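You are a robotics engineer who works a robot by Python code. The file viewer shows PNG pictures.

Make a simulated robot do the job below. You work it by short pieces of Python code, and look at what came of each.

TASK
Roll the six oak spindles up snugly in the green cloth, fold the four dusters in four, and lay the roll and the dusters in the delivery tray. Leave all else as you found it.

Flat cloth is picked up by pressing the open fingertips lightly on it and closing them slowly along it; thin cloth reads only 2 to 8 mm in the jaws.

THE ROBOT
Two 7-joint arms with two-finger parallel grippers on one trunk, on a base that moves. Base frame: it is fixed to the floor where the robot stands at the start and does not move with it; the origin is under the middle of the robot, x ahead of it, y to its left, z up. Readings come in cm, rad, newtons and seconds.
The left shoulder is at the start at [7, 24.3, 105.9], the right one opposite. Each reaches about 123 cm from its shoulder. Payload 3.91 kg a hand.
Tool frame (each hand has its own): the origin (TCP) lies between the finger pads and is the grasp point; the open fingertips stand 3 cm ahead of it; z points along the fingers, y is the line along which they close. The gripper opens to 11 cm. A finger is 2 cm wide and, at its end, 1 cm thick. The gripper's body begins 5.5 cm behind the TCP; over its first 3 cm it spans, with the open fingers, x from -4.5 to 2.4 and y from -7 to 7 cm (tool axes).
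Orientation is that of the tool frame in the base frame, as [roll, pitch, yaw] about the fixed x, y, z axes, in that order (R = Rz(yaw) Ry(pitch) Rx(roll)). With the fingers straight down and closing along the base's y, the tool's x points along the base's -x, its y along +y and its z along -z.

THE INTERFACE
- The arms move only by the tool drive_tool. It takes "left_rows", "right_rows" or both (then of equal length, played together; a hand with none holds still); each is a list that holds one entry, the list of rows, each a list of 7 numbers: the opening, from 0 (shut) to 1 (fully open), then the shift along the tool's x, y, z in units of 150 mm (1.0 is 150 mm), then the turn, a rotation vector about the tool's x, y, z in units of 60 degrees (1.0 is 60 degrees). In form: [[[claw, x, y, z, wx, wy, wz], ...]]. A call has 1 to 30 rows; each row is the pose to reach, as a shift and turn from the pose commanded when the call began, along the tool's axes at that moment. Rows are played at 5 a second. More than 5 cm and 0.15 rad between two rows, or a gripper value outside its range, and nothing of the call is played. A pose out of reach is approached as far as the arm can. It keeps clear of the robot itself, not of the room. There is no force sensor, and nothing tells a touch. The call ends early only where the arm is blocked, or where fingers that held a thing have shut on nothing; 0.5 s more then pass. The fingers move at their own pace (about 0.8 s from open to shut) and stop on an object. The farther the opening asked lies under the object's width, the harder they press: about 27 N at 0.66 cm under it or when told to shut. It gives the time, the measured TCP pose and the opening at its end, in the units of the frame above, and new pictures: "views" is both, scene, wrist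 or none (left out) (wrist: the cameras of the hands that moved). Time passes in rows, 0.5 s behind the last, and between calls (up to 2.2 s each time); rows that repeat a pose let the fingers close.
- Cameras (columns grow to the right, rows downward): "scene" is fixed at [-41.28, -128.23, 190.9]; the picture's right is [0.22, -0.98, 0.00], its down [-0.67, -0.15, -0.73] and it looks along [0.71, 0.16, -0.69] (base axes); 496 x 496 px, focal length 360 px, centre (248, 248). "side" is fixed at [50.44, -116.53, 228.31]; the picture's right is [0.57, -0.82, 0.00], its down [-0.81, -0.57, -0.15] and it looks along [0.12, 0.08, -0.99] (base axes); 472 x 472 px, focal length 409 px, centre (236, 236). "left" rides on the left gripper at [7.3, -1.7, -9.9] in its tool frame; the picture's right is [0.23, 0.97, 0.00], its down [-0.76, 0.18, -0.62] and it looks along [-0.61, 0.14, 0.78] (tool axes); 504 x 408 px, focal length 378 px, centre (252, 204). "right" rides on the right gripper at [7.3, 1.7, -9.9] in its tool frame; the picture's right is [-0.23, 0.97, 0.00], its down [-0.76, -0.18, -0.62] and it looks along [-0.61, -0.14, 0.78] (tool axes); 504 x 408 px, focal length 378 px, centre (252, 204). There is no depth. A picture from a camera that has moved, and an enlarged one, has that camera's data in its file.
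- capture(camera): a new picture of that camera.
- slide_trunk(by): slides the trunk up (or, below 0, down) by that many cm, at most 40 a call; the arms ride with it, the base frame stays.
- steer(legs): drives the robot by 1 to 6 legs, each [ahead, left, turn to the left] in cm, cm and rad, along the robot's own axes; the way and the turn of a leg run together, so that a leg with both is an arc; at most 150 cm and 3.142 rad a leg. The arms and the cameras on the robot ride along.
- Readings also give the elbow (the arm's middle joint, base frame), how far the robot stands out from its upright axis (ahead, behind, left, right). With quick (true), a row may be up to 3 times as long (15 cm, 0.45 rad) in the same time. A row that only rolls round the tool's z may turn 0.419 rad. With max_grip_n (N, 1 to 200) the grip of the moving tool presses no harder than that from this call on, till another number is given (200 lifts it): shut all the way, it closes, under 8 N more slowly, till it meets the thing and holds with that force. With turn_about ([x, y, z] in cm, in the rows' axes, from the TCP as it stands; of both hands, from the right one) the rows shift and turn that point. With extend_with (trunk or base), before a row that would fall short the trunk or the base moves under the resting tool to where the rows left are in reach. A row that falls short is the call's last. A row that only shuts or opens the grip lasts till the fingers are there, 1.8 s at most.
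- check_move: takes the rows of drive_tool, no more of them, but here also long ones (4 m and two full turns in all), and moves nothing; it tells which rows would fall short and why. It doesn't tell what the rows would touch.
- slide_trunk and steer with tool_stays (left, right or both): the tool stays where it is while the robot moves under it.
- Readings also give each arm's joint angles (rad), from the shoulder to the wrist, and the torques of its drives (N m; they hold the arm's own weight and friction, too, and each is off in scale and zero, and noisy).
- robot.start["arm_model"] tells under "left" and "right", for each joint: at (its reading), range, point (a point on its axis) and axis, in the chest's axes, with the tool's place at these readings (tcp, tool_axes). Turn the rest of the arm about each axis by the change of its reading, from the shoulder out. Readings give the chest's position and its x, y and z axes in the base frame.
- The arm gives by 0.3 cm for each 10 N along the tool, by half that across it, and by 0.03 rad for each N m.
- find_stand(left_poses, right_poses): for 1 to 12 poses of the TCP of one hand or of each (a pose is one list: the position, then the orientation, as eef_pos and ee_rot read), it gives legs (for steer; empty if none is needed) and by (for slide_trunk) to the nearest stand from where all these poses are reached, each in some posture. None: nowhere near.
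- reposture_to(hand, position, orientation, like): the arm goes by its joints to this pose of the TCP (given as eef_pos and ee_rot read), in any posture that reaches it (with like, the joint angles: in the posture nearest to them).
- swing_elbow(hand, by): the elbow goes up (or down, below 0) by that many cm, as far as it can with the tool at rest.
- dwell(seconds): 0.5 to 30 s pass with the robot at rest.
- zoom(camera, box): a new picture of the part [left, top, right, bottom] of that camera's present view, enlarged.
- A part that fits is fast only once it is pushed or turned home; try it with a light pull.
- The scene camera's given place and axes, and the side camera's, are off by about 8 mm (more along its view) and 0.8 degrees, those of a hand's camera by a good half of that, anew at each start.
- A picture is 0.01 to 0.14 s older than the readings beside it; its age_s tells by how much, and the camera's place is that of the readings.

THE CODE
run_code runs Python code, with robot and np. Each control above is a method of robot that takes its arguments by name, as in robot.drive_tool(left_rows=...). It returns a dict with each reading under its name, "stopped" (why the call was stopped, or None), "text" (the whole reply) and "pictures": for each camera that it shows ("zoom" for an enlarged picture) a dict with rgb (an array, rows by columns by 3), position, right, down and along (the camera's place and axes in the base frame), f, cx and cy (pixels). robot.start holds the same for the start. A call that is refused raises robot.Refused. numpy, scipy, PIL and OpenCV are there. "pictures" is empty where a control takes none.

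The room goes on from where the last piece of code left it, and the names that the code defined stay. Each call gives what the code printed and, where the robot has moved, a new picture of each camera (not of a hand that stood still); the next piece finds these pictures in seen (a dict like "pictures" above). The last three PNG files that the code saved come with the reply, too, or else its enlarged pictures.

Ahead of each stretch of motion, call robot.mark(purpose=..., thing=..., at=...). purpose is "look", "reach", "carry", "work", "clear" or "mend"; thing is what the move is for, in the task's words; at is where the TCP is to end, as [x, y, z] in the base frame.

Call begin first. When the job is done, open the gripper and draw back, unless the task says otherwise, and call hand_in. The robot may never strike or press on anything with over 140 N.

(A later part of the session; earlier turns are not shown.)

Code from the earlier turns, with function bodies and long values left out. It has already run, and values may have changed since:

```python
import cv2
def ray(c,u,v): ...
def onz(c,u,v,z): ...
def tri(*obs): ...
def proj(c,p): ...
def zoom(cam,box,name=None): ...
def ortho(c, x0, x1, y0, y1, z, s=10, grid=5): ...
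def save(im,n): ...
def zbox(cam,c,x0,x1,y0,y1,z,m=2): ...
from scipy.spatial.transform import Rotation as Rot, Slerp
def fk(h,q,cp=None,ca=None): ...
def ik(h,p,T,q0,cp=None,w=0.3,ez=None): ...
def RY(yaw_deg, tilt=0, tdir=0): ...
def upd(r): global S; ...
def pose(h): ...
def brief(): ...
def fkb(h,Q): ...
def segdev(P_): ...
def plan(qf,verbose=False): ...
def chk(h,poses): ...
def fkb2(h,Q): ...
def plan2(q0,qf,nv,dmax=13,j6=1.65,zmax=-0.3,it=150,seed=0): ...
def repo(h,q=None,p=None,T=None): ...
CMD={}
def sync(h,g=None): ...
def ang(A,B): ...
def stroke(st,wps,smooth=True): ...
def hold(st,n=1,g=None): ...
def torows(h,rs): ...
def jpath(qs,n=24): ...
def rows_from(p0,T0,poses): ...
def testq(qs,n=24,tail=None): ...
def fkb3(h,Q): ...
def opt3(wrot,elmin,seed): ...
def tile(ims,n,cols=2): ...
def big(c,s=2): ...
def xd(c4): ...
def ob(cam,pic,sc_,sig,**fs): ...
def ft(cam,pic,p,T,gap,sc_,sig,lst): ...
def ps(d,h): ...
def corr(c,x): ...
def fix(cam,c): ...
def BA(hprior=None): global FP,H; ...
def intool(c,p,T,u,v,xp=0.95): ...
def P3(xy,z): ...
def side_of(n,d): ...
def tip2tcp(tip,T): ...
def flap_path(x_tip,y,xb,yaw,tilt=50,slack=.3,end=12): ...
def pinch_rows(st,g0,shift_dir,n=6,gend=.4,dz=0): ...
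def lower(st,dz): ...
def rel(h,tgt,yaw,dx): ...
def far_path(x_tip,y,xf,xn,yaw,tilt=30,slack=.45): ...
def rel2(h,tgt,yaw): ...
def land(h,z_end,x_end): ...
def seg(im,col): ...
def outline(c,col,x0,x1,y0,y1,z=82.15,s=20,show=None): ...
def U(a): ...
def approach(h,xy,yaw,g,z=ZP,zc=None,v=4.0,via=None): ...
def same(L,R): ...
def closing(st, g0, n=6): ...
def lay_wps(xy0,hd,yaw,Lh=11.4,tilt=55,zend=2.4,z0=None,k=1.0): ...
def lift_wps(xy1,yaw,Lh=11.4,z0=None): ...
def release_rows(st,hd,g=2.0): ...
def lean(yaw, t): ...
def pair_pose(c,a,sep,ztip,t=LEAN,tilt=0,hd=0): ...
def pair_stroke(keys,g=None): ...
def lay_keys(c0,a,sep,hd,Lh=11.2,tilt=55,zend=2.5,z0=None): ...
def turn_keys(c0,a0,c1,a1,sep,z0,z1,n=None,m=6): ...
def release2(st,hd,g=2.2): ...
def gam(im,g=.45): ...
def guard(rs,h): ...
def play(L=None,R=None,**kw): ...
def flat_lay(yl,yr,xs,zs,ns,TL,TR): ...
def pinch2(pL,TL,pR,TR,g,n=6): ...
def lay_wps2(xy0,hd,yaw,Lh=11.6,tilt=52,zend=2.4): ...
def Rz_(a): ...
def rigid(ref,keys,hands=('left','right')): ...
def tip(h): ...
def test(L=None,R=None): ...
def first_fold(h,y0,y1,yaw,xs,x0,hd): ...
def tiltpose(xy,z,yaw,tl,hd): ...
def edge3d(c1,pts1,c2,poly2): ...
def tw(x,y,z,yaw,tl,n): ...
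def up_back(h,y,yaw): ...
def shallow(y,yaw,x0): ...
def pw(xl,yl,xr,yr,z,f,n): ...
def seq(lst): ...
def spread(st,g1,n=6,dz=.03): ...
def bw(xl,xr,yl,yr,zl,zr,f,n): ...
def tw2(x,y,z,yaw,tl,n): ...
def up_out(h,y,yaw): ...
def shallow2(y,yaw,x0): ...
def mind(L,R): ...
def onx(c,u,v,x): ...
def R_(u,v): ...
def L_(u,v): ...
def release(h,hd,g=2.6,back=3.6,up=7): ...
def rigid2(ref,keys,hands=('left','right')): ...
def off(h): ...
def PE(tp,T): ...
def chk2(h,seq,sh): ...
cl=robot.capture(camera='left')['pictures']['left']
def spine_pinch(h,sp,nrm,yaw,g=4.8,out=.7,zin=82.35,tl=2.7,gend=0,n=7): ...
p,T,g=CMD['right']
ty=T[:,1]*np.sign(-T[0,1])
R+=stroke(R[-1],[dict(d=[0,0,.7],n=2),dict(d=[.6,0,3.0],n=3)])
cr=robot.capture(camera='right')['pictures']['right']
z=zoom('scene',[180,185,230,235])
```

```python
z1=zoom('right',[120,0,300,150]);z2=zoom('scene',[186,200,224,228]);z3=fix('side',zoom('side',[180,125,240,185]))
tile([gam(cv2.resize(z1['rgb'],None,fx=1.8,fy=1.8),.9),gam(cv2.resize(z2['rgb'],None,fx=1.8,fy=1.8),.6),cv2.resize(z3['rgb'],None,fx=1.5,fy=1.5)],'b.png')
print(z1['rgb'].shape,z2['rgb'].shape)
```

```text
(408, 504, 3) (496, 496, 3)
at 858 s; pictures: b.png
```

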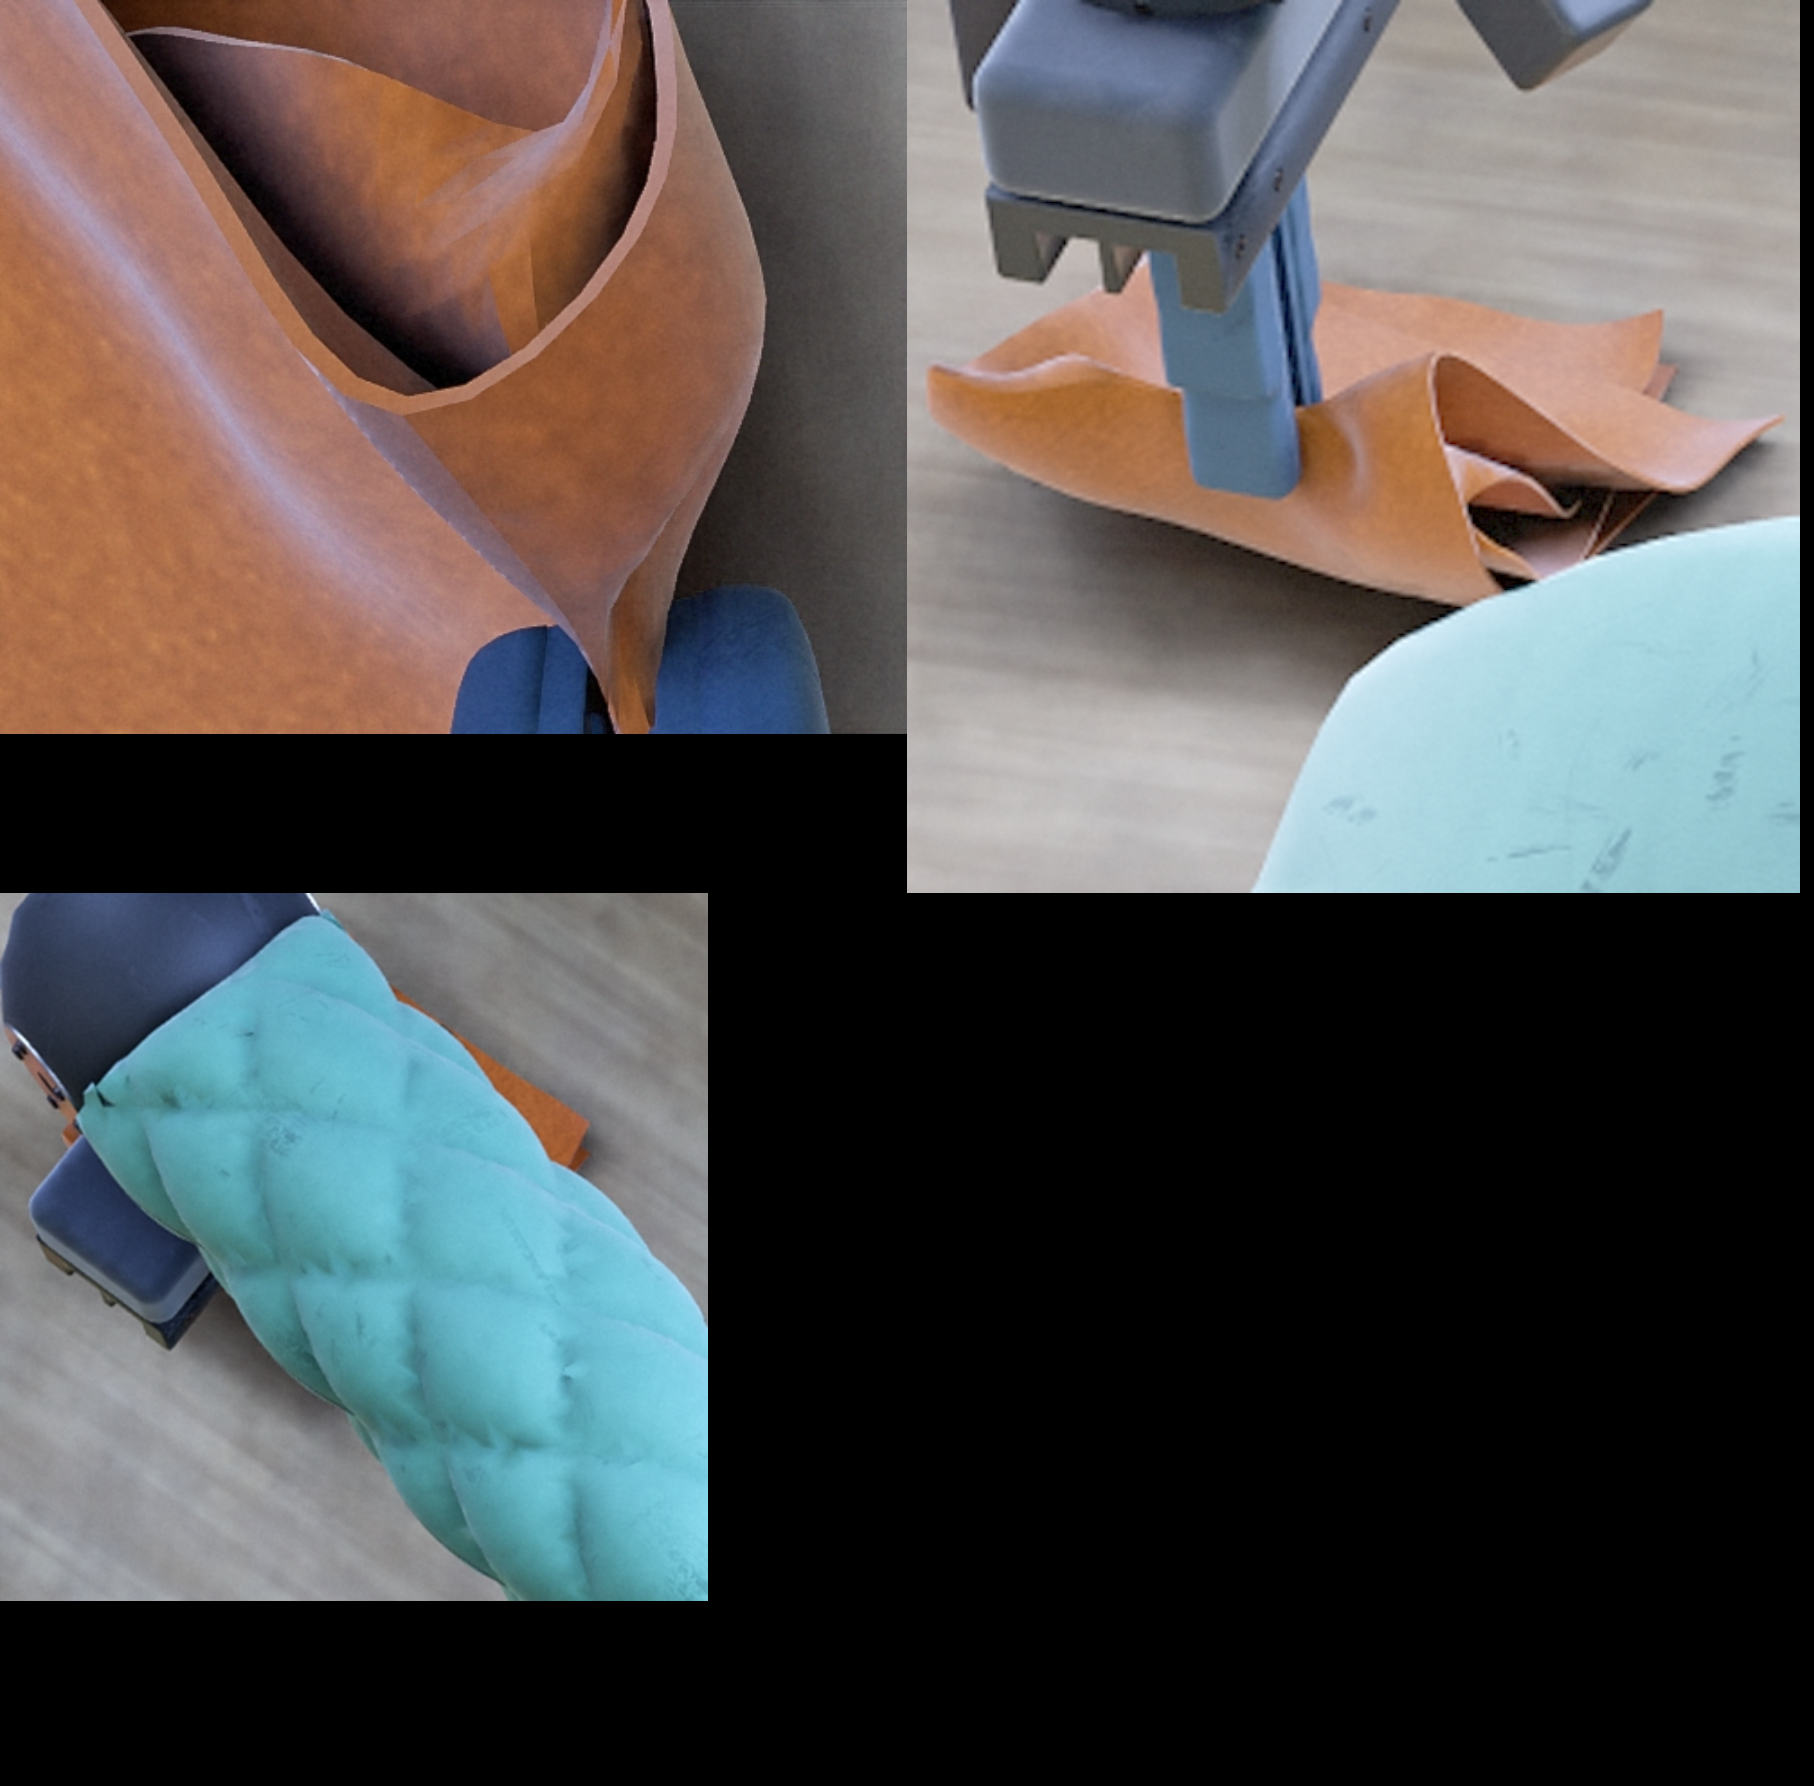

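```python
print('lower ends',[onz(cr,u/1.8,v/1.8,82.4)[:2].round(1).tolist() for u,v in((8,62),(0,100),(70,215),(163,362))])
print('top edge',[onz(cr,u/1.8,v/1.8,82.7)[:2].round(1).tolist() for u,v in((43,2),(60,70),(110,200),(160,330))], onz(cr,160/1.8,420/1.8,84.5).round(1))
c2=fix('scene',z2)
def S_(u,v): return ((u-907)/1.8,v/1.8)
for nm,uv,z in(('top corner',(1782,422),82.8),('low corner',(1662,312),82.8),('low2',(1675,368),82.2)): print(nm,onz(c2,*S_(*uv),z).round(1))
print('outer apex',tri((c2,*S_(1437,355)),(z1,410/1.8,405/1.8)))
print('inner apex',tri((c2,*S_(1475,492)),(z1,550/1.8,128/1.8)))
print('inner top2',tri((c2,*S_(1520,478)),(z1,330/1.8,50/1.8)))
print('tip',tri((c2,*S_(1292,495)),(z1,740/1.8,590/1.8)),tip('right'))
print('crease corner',onz(c2,*S_(930,375),87.5).round(1))
```

```text
lower ends [[95.4, -84.0], [96.2, -83.3], [96.4, -80.2], [96.7, -75.0]]
top edge [[93.5, -84.9], [94.1, -83.6], [94.9, -80.4], [95.9, -76.3]] [ 96.3 -74.3  84.5]
top corner [ 93.1 -86.7  82.8]
low corner [ 96.2 -83.3  82.8]
low2 [ 95.2 -83.8  82.2]
outer apex (array([ 86.12, -81.96,  88.97]), [0.08, 0.08])
inner apex (array([ 85.38, -82.64,  86.26]), [0.02, 0.02])
inner top2 (array([ 86.69, -83.25,  85.69]), [0.08, 0.08])
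tip (array([ 85.07, -78.94,  85.82]), [0.02, 0.02]) [ 86.05 -78.09  86.03]
crease corner [ 85.3 -71.5  87.5]
at 858 s; pictures: none, as the robot has not moved
```

```python
robot.mark(purpose='mend',thing='orange duster',at=[80,-77.9,92])
y=-78.0
def W(tp,yaw,tl,hd,**k):
    T=RY(yaw,tl,hd);return dict(p=tip2tcp(tp,T),T=T,**k)
R=stroke(CMD['right'],[W([85.3,y,85.0],-93,12,177,n=2),W([84.3,y,83.7],-93,25,177,n=2.5)])
R+=stroke(R[-1],[W([83.6,y,83.8],-93,25,177,g=3.0,n=3),W([81.8,y,84.2],-93,25,177,n=2.5),W([80.3,y,86.5],-93,20,177,n=2),W([80.5,y,91],-93,10,177,n=2)])
try: play(R=R,resync=False)
except RuntimeError as e: print(e)
cr=robot.capture(camera='right')['pictures']['right']
z=zoom('scene',[180,190,230,240])
tile([gam(cv2.resize(cr['rgb'],None,fx=1.8,fy=1.8),.8),gam(cv2.resize(z['rgb'],None,fx=1.8,fy=1.8),.7)],'b.png')
```

```text
right at [ 79.86 -78.03  94.03] err [-0.12 -0.06  0.08] rot err [-0.0, -0.002, 0.003] gap 2.87 elbow [67.7, -126.7, 125.5] t 862.3
at 862 s; pictures: scene, right, side, b.png
```

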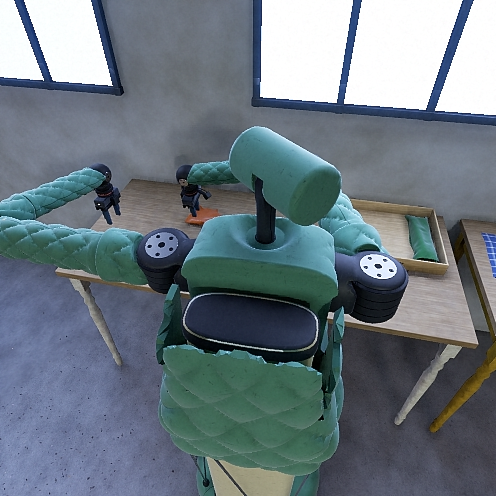

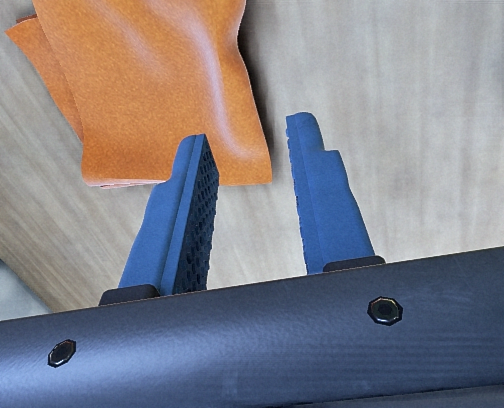

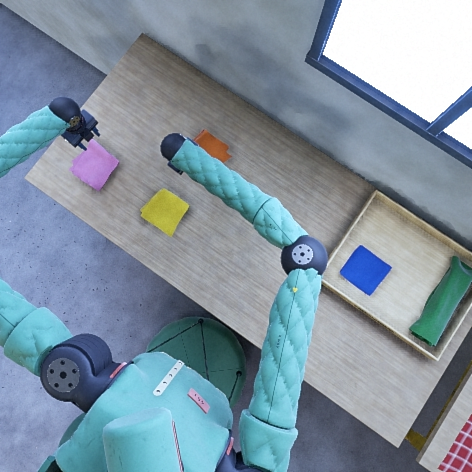

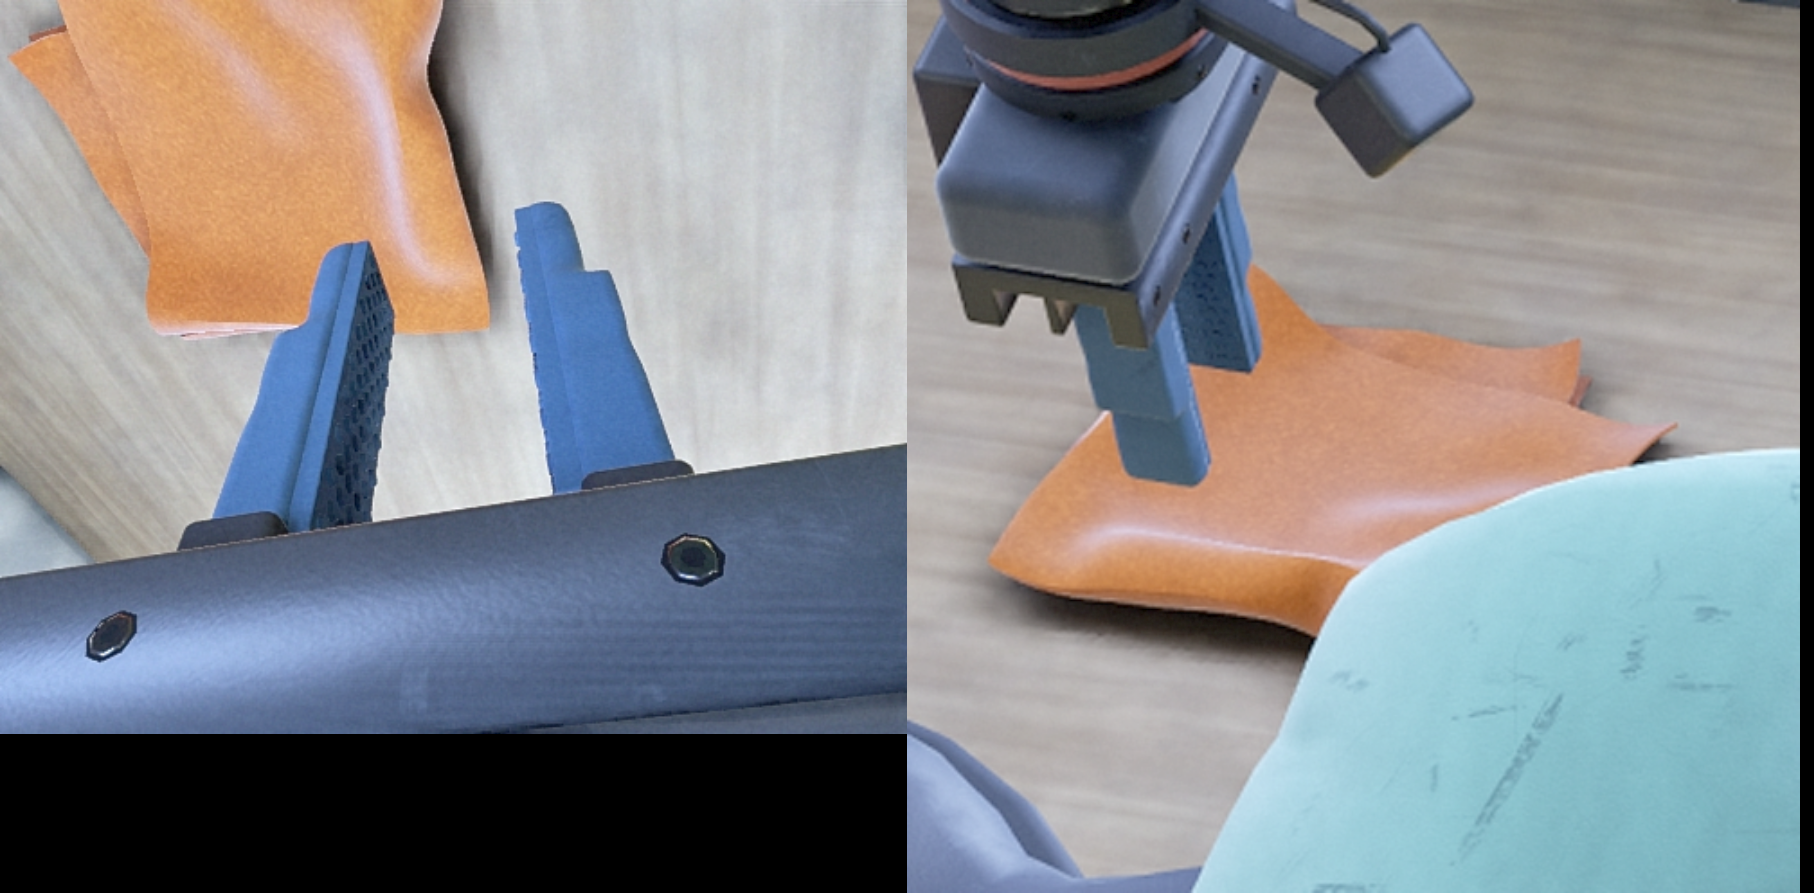

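```python
c2=fix('scene',z);zs=fix('side',zoom('side',[175,120,240,185]))
for nm,uv,zz in(('top corner',(1678,425),82.6),('low corner',(1580,340),82.8),('low2',(1590,378),82.2),('closed corner',(990,565),83.3)): print(nm,onz(c2,*S_(*uv),zz).round(1))
print('closed corner',tri((c2,*S_(990,565)),(cr,489/1.8,330/1.8)))
print('top crease end',tri((c2,*S_(1250,265)),(cr,150/1.8,320/1.8)))
print('low',tri((c2,*S_(1580,340)),(cr,10/1.8,55/1.8)))
tile([ortho(zs,77,100,-91,-66,82.8,32),ortho(cr,77,100,-91,-66,82.8,32),ortho(c2,77,100,-91,-66,82.8,32)],'a.png')
```

```text
top corner [ 92.7 -86.8  82.6]
low corner [ 95.6 -83.2  82.8]
low2 [ 94.7 -83.7  82.2]
closed corner [ 82.3 -70.8  83.3]
closed corner (array([ 82.63, -70.63,  83.09]), [0.06, 0.06])
top crease end (array([ 96.87, -73.26,  83.02]), [0.07, 0.07])
low (array([ 94.55, -83.71,  83.82]), [0.19, 0.19])
at 862 s; pictures: a.png
```

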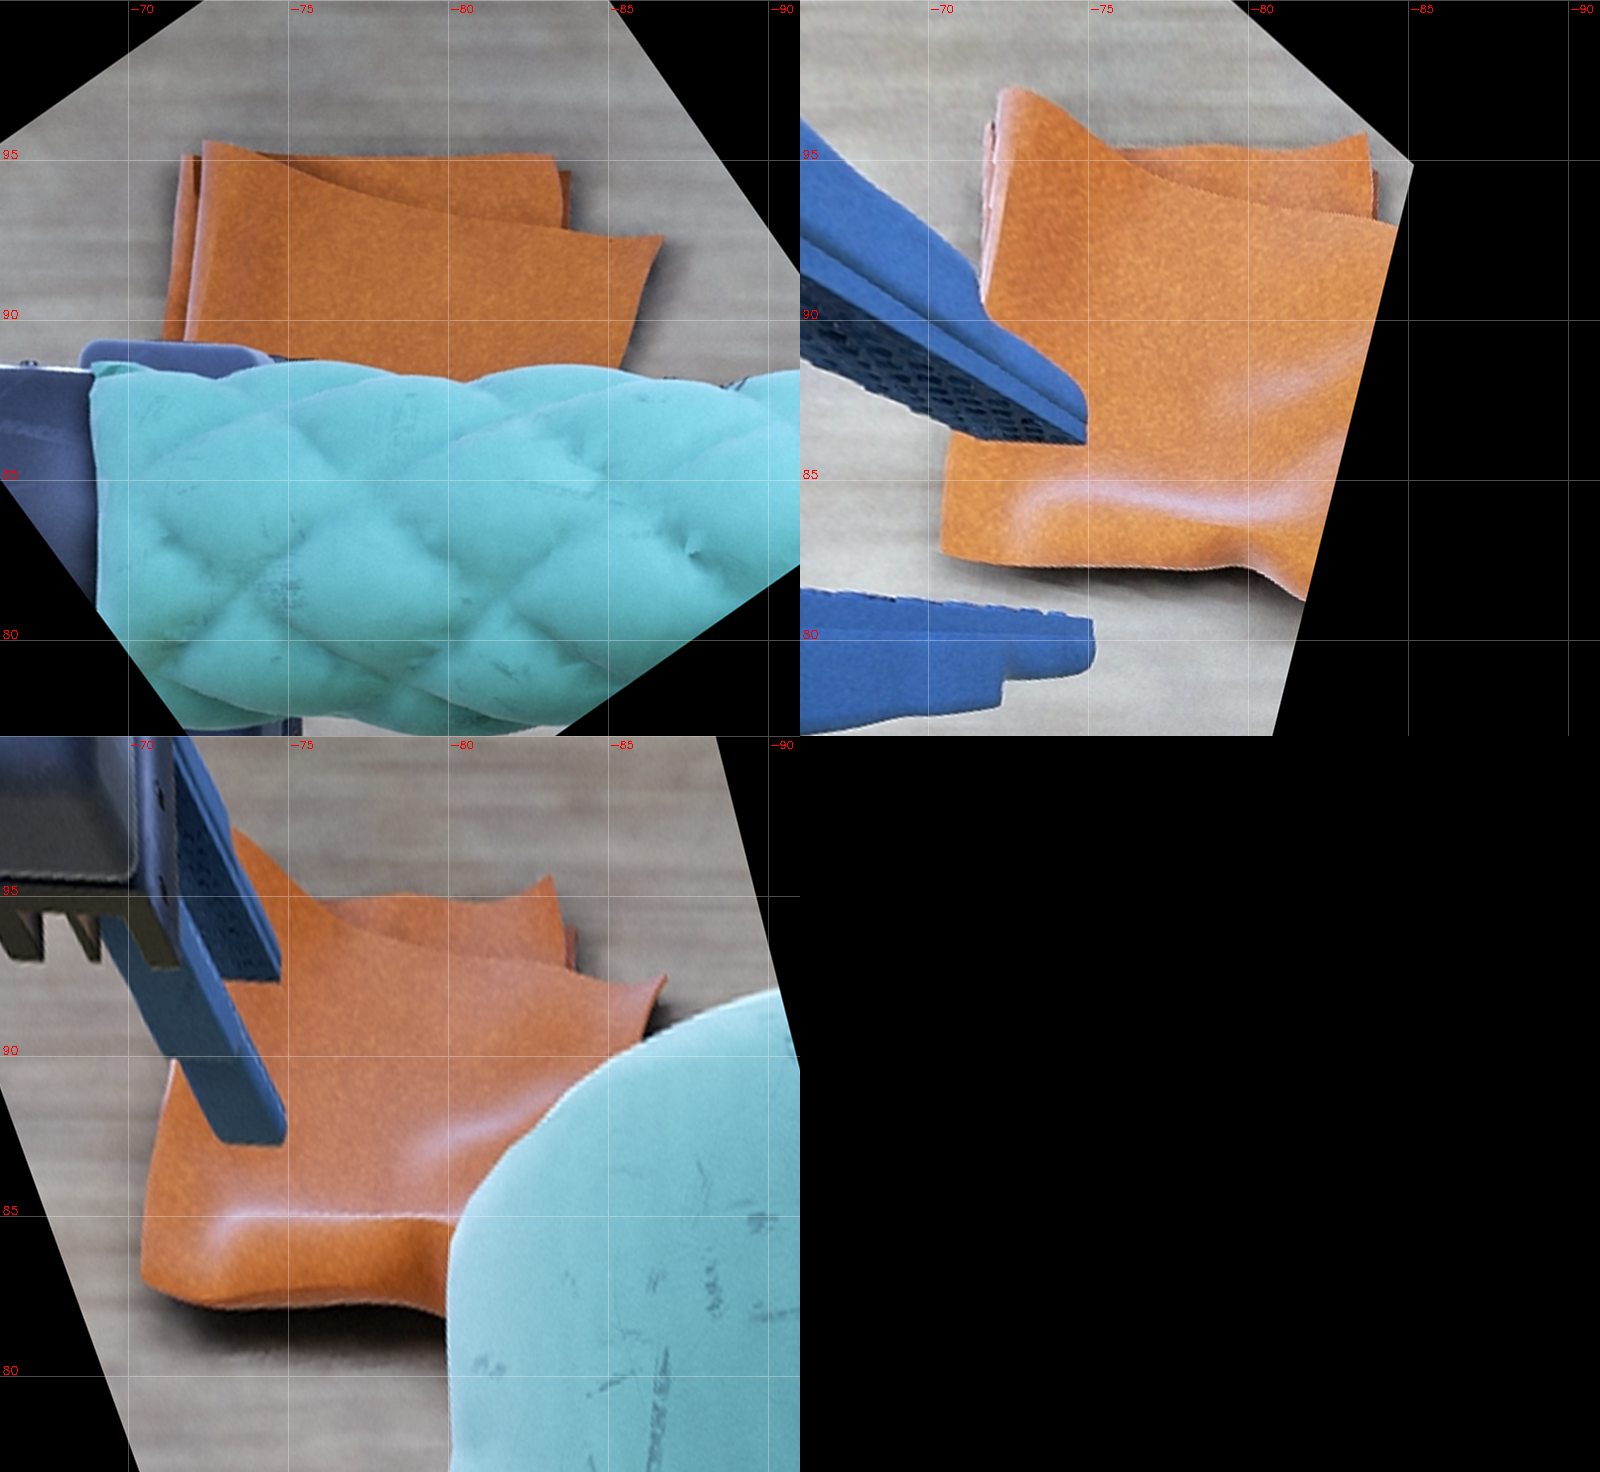

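```python
robot.mark(purpose='mend',thing='orange duster',at=[92.9,-84.6,85.0])
R=stroke(CMD['right'],[W([87,-83,89],-93,3,177,g=1.3,n=3),W([90.5,-85.3,85],-93,0,177,g=1.3,n=2.5),W([90.5,-85.35,83],-93,0,177,n=2),W([90.5,-85.35,81.95],-93,0,177,n=2)])
R+=stroke(R[-1],[dict(d=[2.4,.8,0],n=5)])
R+=stroke(R[-1],[dict(d=[0,0,1.2],n=2),dict(d=[-1,-1.5,5],n=2.5)])
L=stroke(CMD['left'],[dict(p=[73,-56,97],T=RY(135),g=4,n=9),dict(p=[80,-65,95],T=lean(177,7),g=3.6,n=9)])
L,R=same(L,R);print(mind(L,R));test(L,R)
```

```text
9.22744857429767
left 26 rows; max step 1.34 0.097
right 26 rows; max step 2.76 0.039
every row is in reach
at 862 s; pictures: scene, side
```

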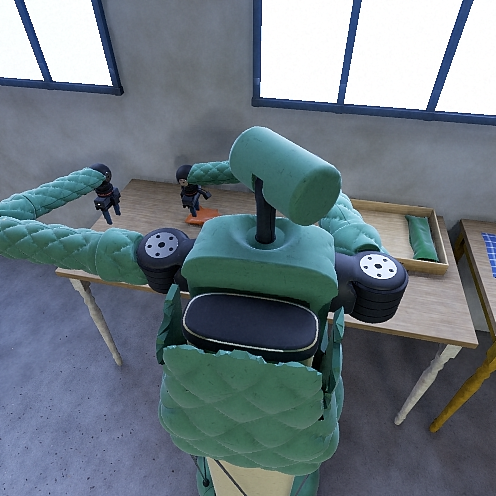

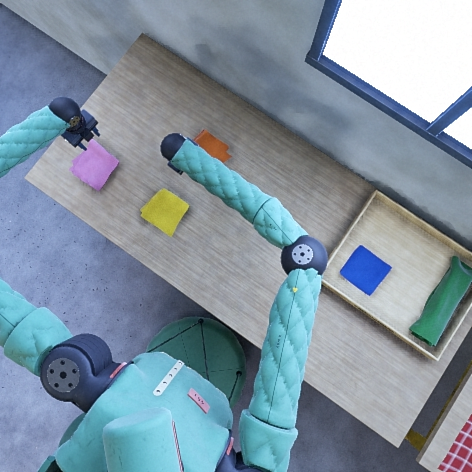

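```python
try: play(L=L,R=R,resync=False)
except RuntimeError as e: print(e)
cl=robot.capture(camera='left')['pictures']['left'];cr=robot.capture(camera='right')['pictures']['right']
z=zoom('scene',[180,190,230,240])
tile([gam(cv2.resize(cl['rgb'],None,fx=1.8,fy=1.8),.8),gam(cv2.resize(cr['rgb'],None,fx=1.8,fy=1.8),.8),gam(cv2.resize(z['rgb'],None,fx=1.6,fy=1.6),.7),ortho(cr,77,100,-91,-66,82.6,32)],'b.png')
```

```text
left at [ 79.91 -64.98  95.1 ] err [-0.09  0.02  0.1 ] rot err [0.002, 0.002, 0.004] gap 3.71 elbow [32.8, -45.1, 128.3] t 868.5
right at [ 91.78 -86.09  91.21] err [-0.12 -0.04  0.06] rot err [-0.002, -0.0, 0.0] gap 1.3 elbow [68.6, -130.5, 121.5] t 868.5
at 869 s; pictures: scene, right, left, side, b.png
```

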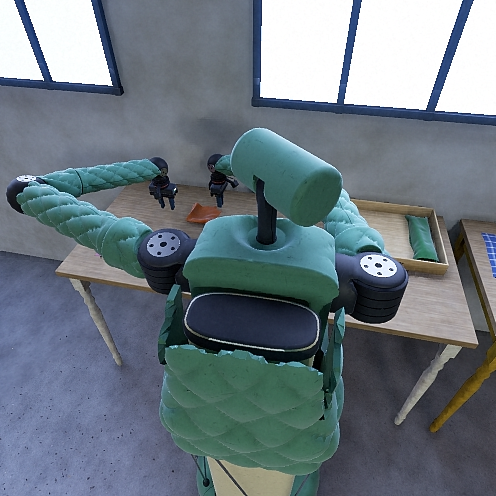

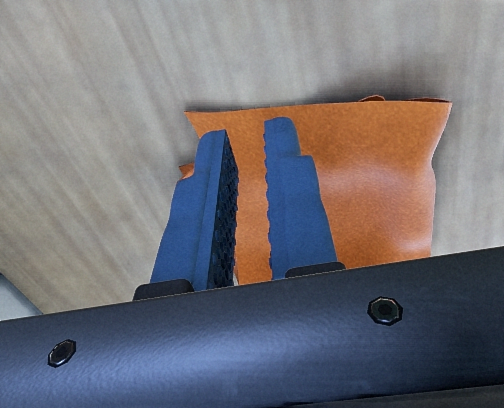

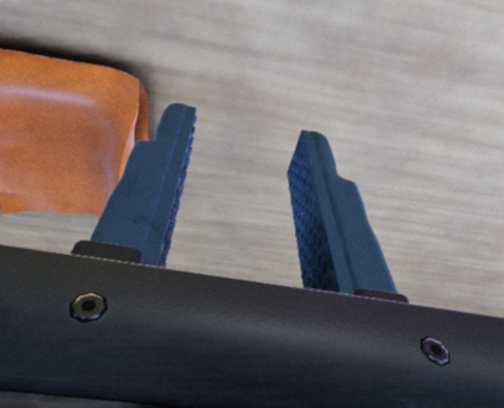

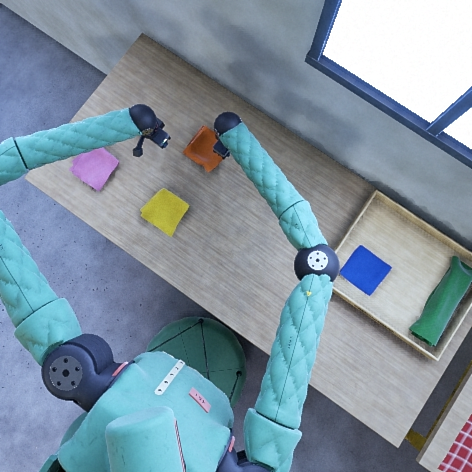

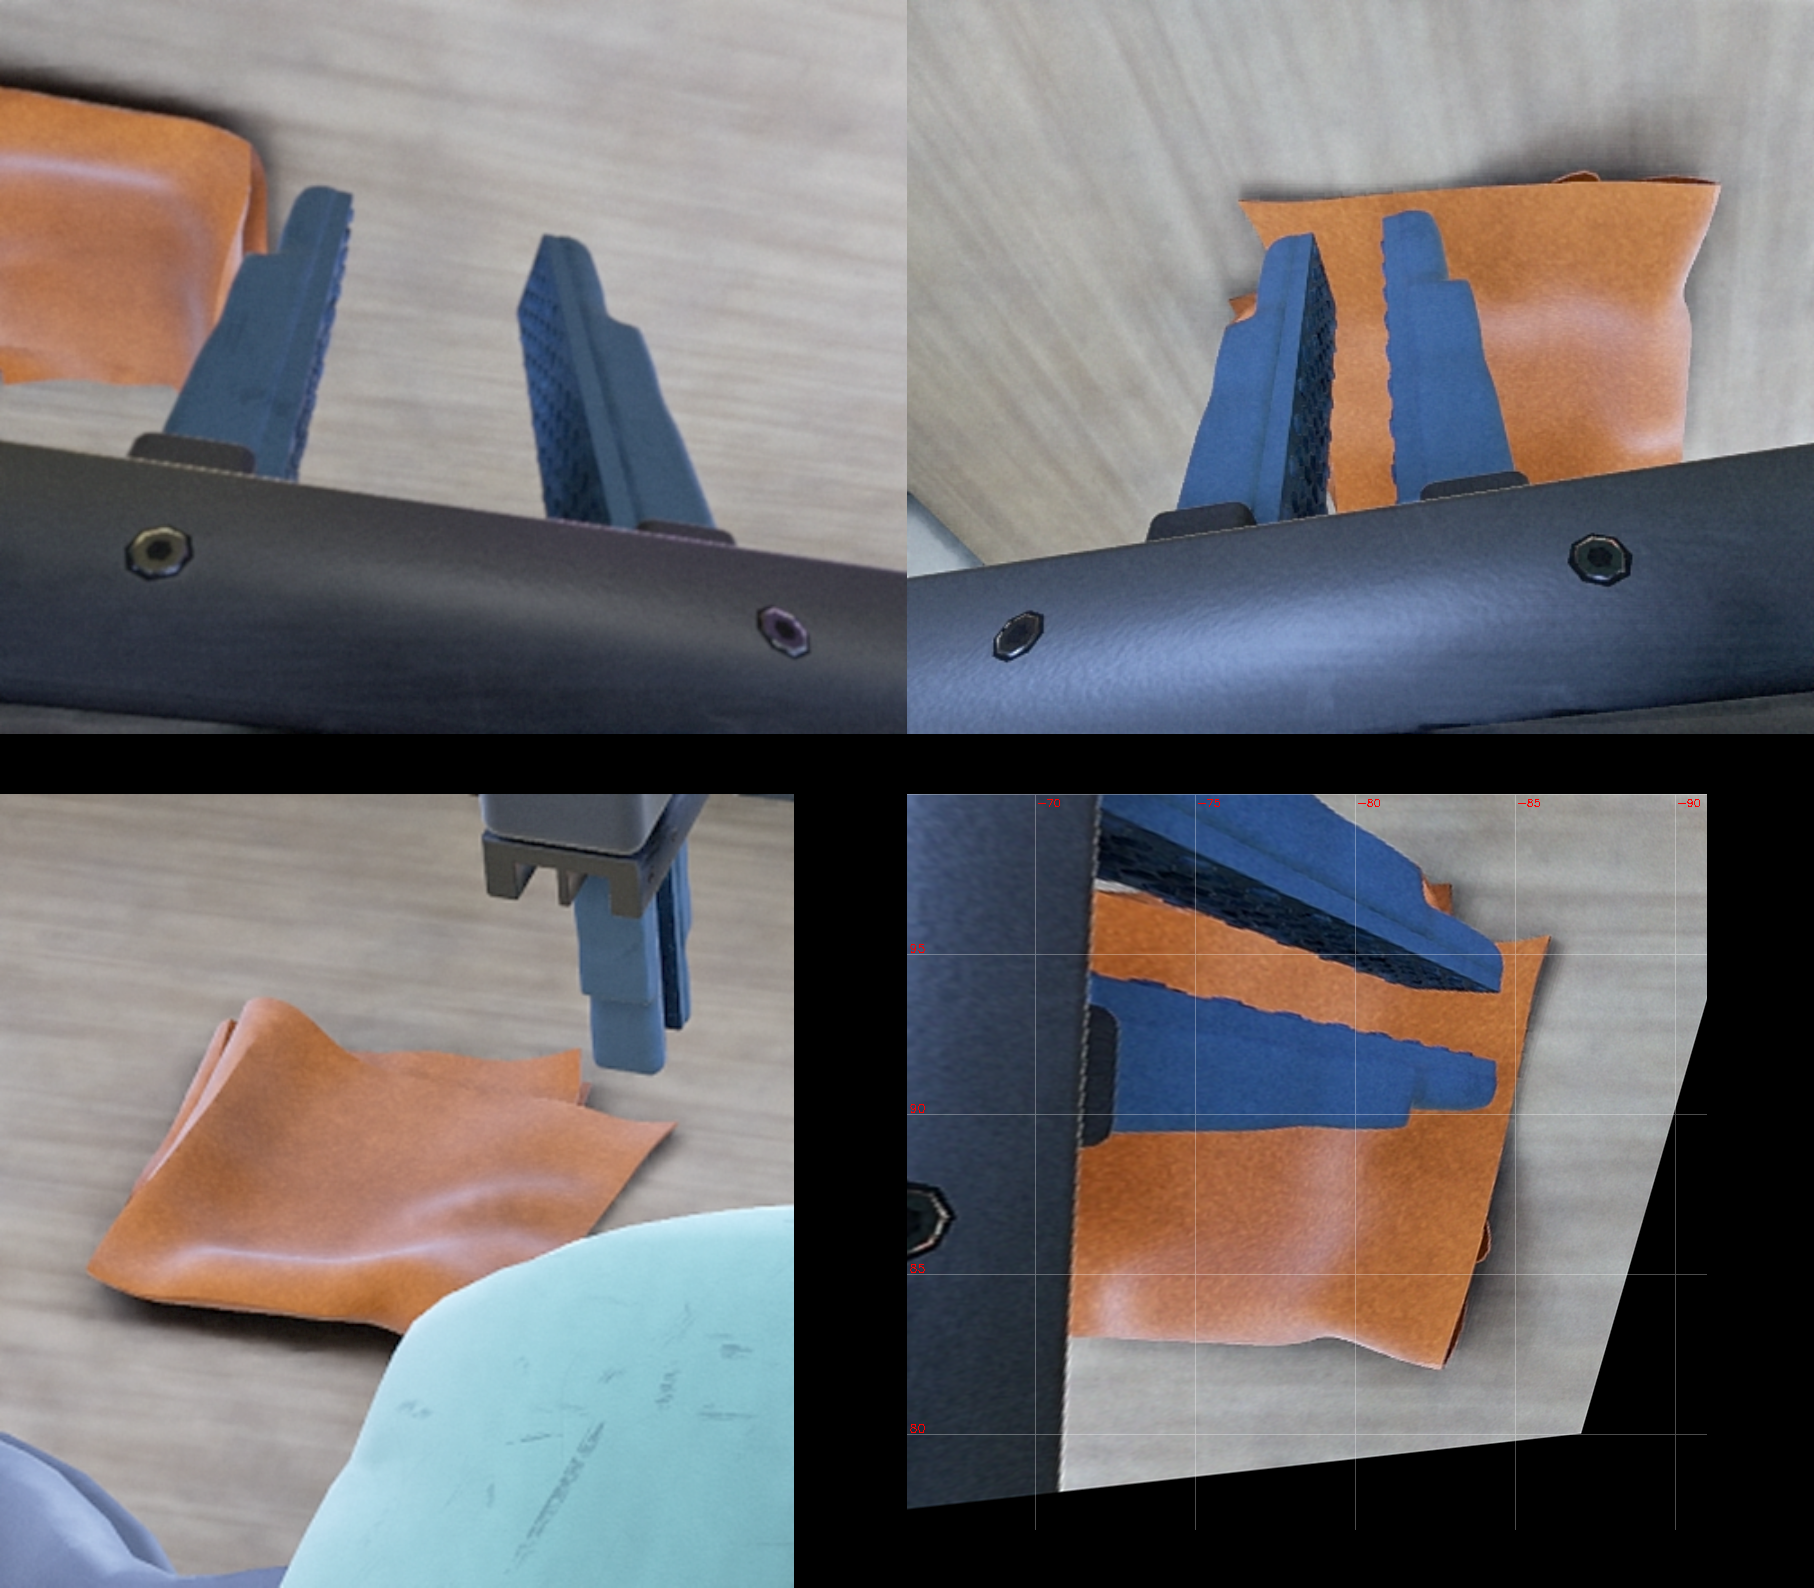

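```python
c2=fix('scene',z)
print('corner',tri((c2,88/1.6,(1272-794)/1.6),(cl,250/1.8,143/1.8)))
for zz in(82.6,83.2):print(zz,[onz(cl,*L_(u,v),zz)[:2].round(2).tolist() for u,v in((0,88),(100,103),(200,120),(250,143),(266,185),(268,250))])
zs=fix('side',zoom('side',[175,120,240,185]))
tile([ortho(zs,77,100,-91,-66,83,32),ortho(cl,77,100,-91,-66,83,32)],'a.png')
```

```text
corner (array([ 82.6 , -71.36,  84.23]), [0.12, 0.12])
82.6 [[83.26, -79.77], [83.16, -76.65], [83.13, -73.46], [83.64, -71.85], [85.17, -71.34], [88.02, -71.31]]
83.2 [[82.93, -79.4], [82.83, -76.37], [82.8, -73.27], [83.3, -71.7], [84.78, -71.2], [87.55, -71.17]]
at 869 s; pictures: a.png
```

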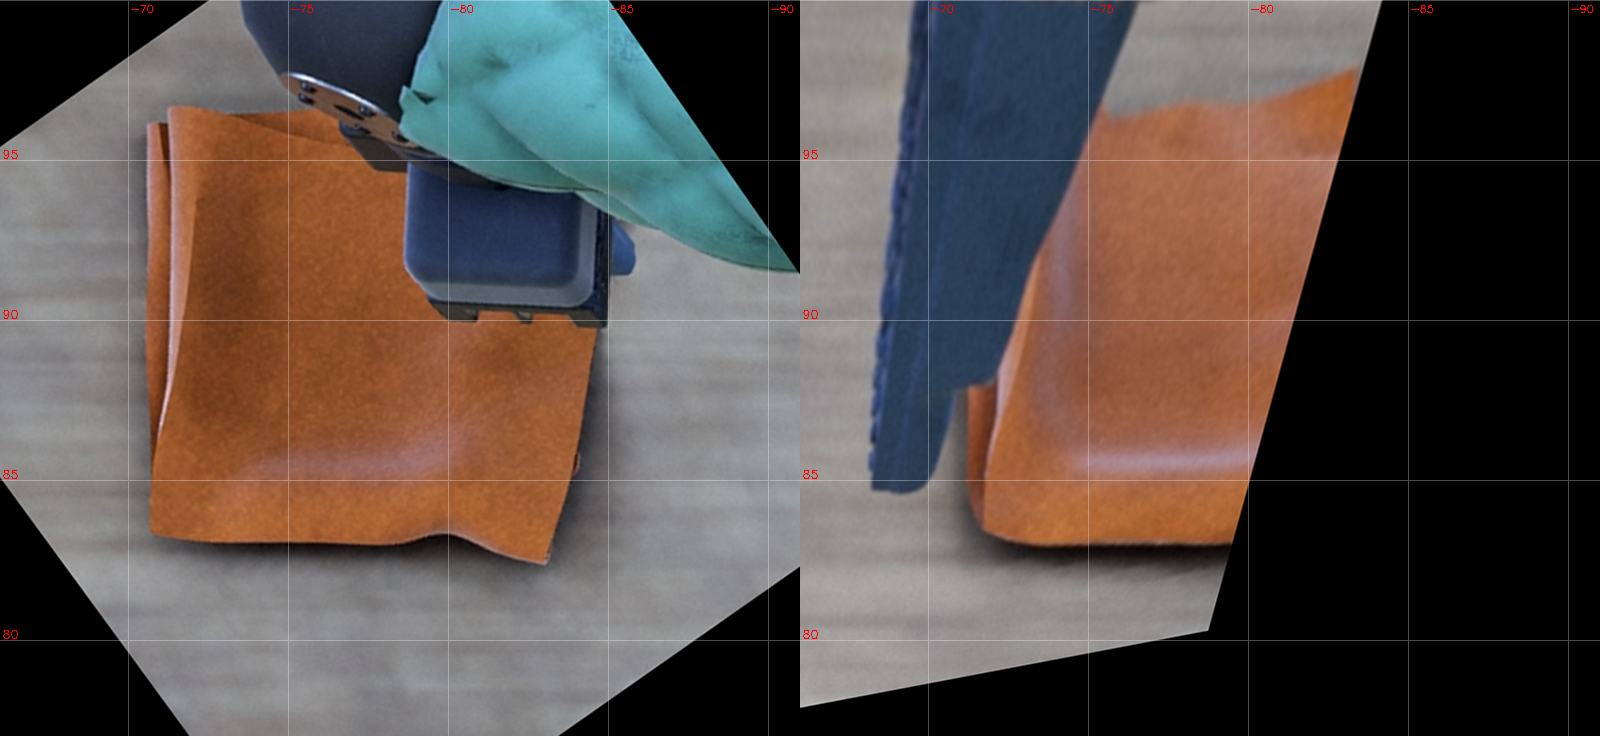

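```python
robot.mark(purpose='reach',thing='orange duster',at=[83.1,-73.4,85.2])
TL=lean(180,7)
L=stroke(CMD['left'],[dict(p=tip2tcp([83.3,-72.6,87],TL),T=TL,g=3.2,n=6),dict(p=tip2tcp([83.5,-73.4,84.2],TL),n=3),dict(p=tip2tcp([83.5,-73.4,82.2],TL),n=3.5)])
L+=[(L[-1][0],TL,3.2*(1-i/5)) for i in range(1,6)]+hold((L[-1][0],TL,0),1)
R=stroke(CMD['right'],[W([86,-89,91],-92,15,180,g=3,n=4),W([76,-86,91],-90,45,180,g=6,n=7),W([74,-80,90.5],-90,58,180,n=5)])
L,R=same(L,R);print(mind(L,R));test(L,R)
```

```text
3.872636586123416
left 21 rows; max step 1.53 0.008
right 21 rows; max step 1.95 0.075
every row is in reach
at 869 s; pictures: scene, side
```

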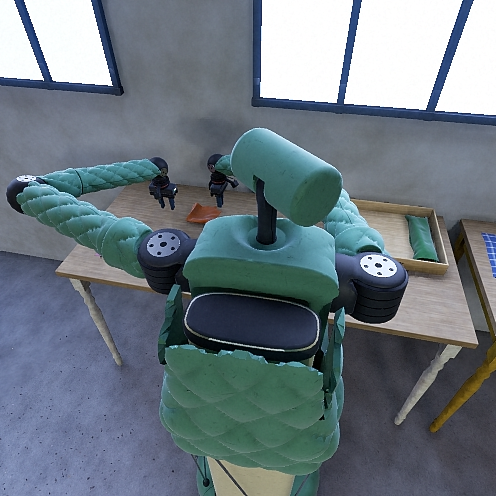

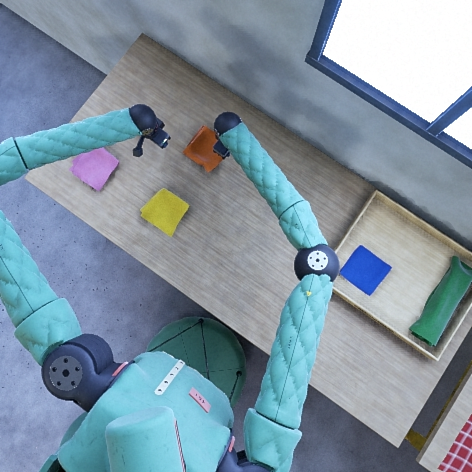

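```python
from scipy.spatial import cKDTree
def box(xr,yr,zr,s=.8):
    ax=[np.linspace(a,b,max(2,int(np.ceil((b-a)/s))+1)) for a,b in(xr,yr,zr)]
    G=np.stack(np.meshgrid(*ax,indexing='ij'),-1).reshape(-1,3)
    m=np.zeros(len(G),bool)
    for k,(a,b) in enumerate((xr,yr,zr)): m|=np.isclose(G[:,k],a)|np.isclose(G[:,k],b)
    return G[m]
def cloud(h,g):
    s=-1 if h=='left' else 1
    P=[box((-2.4,2.4),(-7,7),(-8.5,-5.5)),box((-3,3),(-6.5,6.5),(-13,-8.5)),box((-5.5,-2.4),(-3.5,3.5),(-13,-7.5)),box((5.6,9.6),(s*1.7-2,s*1.7+2),(-13,-8)),box((3,6),(s*1.2-1,s*1.2+1),(-16,-12))]
    for q in(-1,1):
        P+=[box((-1,1),sorted((q*g/2,q*(g/2+1.05))),(.3,3),.5),box((-1.1,1.1),sorted((q*g/2,q*(g/2+1.7))),(-5.5,.3),.5)]
    P.append(np.array([[r*np.cos(a),r*np.sin(a),z] for a in np.linspace(0,6.28,24) for z,r in((-14,4),(-16,4),(-18,4),(-21,4.5),(-24,5),(-27,4.5))]))
    return np.vstack(P)
def mind2(L,R):
    best=(99,)
    for i,(a,b) in enumerate(zip(L,R)):
        A=cloud('left',a[2]);B=cloud('right',b[2])
        d,j=cKDTree(a[0]+A@a[1].T).query(b[0]+B@b[1].T);k=d.argmin()
        if d[k]<best[0]: best=(round(float(d[k]),2),i,A[j[k]].round(1).tolist(),B[k].round(1).tolist())
    return best
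def TT(hd,t): return Rot.from_rotvec(np.r_[U(hd+90),0]*np.radians(t)).as_matrix()
R=stroke(CMD['right'],[W([86,-89,91],-92,15,180,g=3,n=4),W([77,-87,91],-90,45,180,g=6,n=7),W([75,-83,90],-90,58,180,n=5)])
L,R=same(L,R);print(mind2(L,R))
T1=TT(90,18)@RY(180,24,0)
Lup=(tip2tcp([84.3,-73.4,86.8],T1),T1,0)
for tp in([77,-78,91],[82,-77.4,88],[87.5,-77.2,85.2]):
    w=W(tp,-90,58,180);print(tp,mind2([Lup],[(w['p'],w['T'],5.5)]))
```

```text
(2.88, 20, [3.0, -6.5, -9.2], [-1.0, -4.0, 3.0])
[77, -78, 91] (7.13, 0, [2.4, -5.4, -5.5], [-1.0, -3.8, 3.0])
[82, -77.4, 88] (2.46, 0, [1.1, -1.7, 0.3], [-1.0, -3.1, 3.0])
[87.5, -77.2, 85.2] (1.71, 0, [-1.1, -1.7, 0.3], [-1.1, -2.8, -0.2])
at 869 s; pictures: none, as the robot has not moved
```

```python
try: play(L=L,R=R,resync=False)
except RuntimeError as e: print(e)
def views(extra=None):
    global cl,cr
    cl=robot.capture(camera='left')['pictures']['left'];cr=robot.capture(camera='right')['pictures']['right']
    ims=[gam(cv2.resize(cl['rgb'],None,fx=1.8,fy=1.8),.8),gam(cv2.resize(cr['rgb'],None,fx=1.8,fy=1.8),.8)]+(extra or [])
    tile(ims,'b.png')
views()
```

```text
left at [ 83.09 -73.42  85.33] err [-0.04 -0.02  0.15] rot err [-0.004, -0.004, -0.002] gap 0.0 elbow [41.6, -49.0, 125.8] t 873.4
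right at [ 72.35 -83.06  91.68] err [-0.11 -0.06  0.09] rot err [0.002, 0.002, -0.0] gap 6.0 elbow [67.7, -126.7, 124.9] t 873.4
at 873 s; pictures: scene, right, left, side, b.png
```

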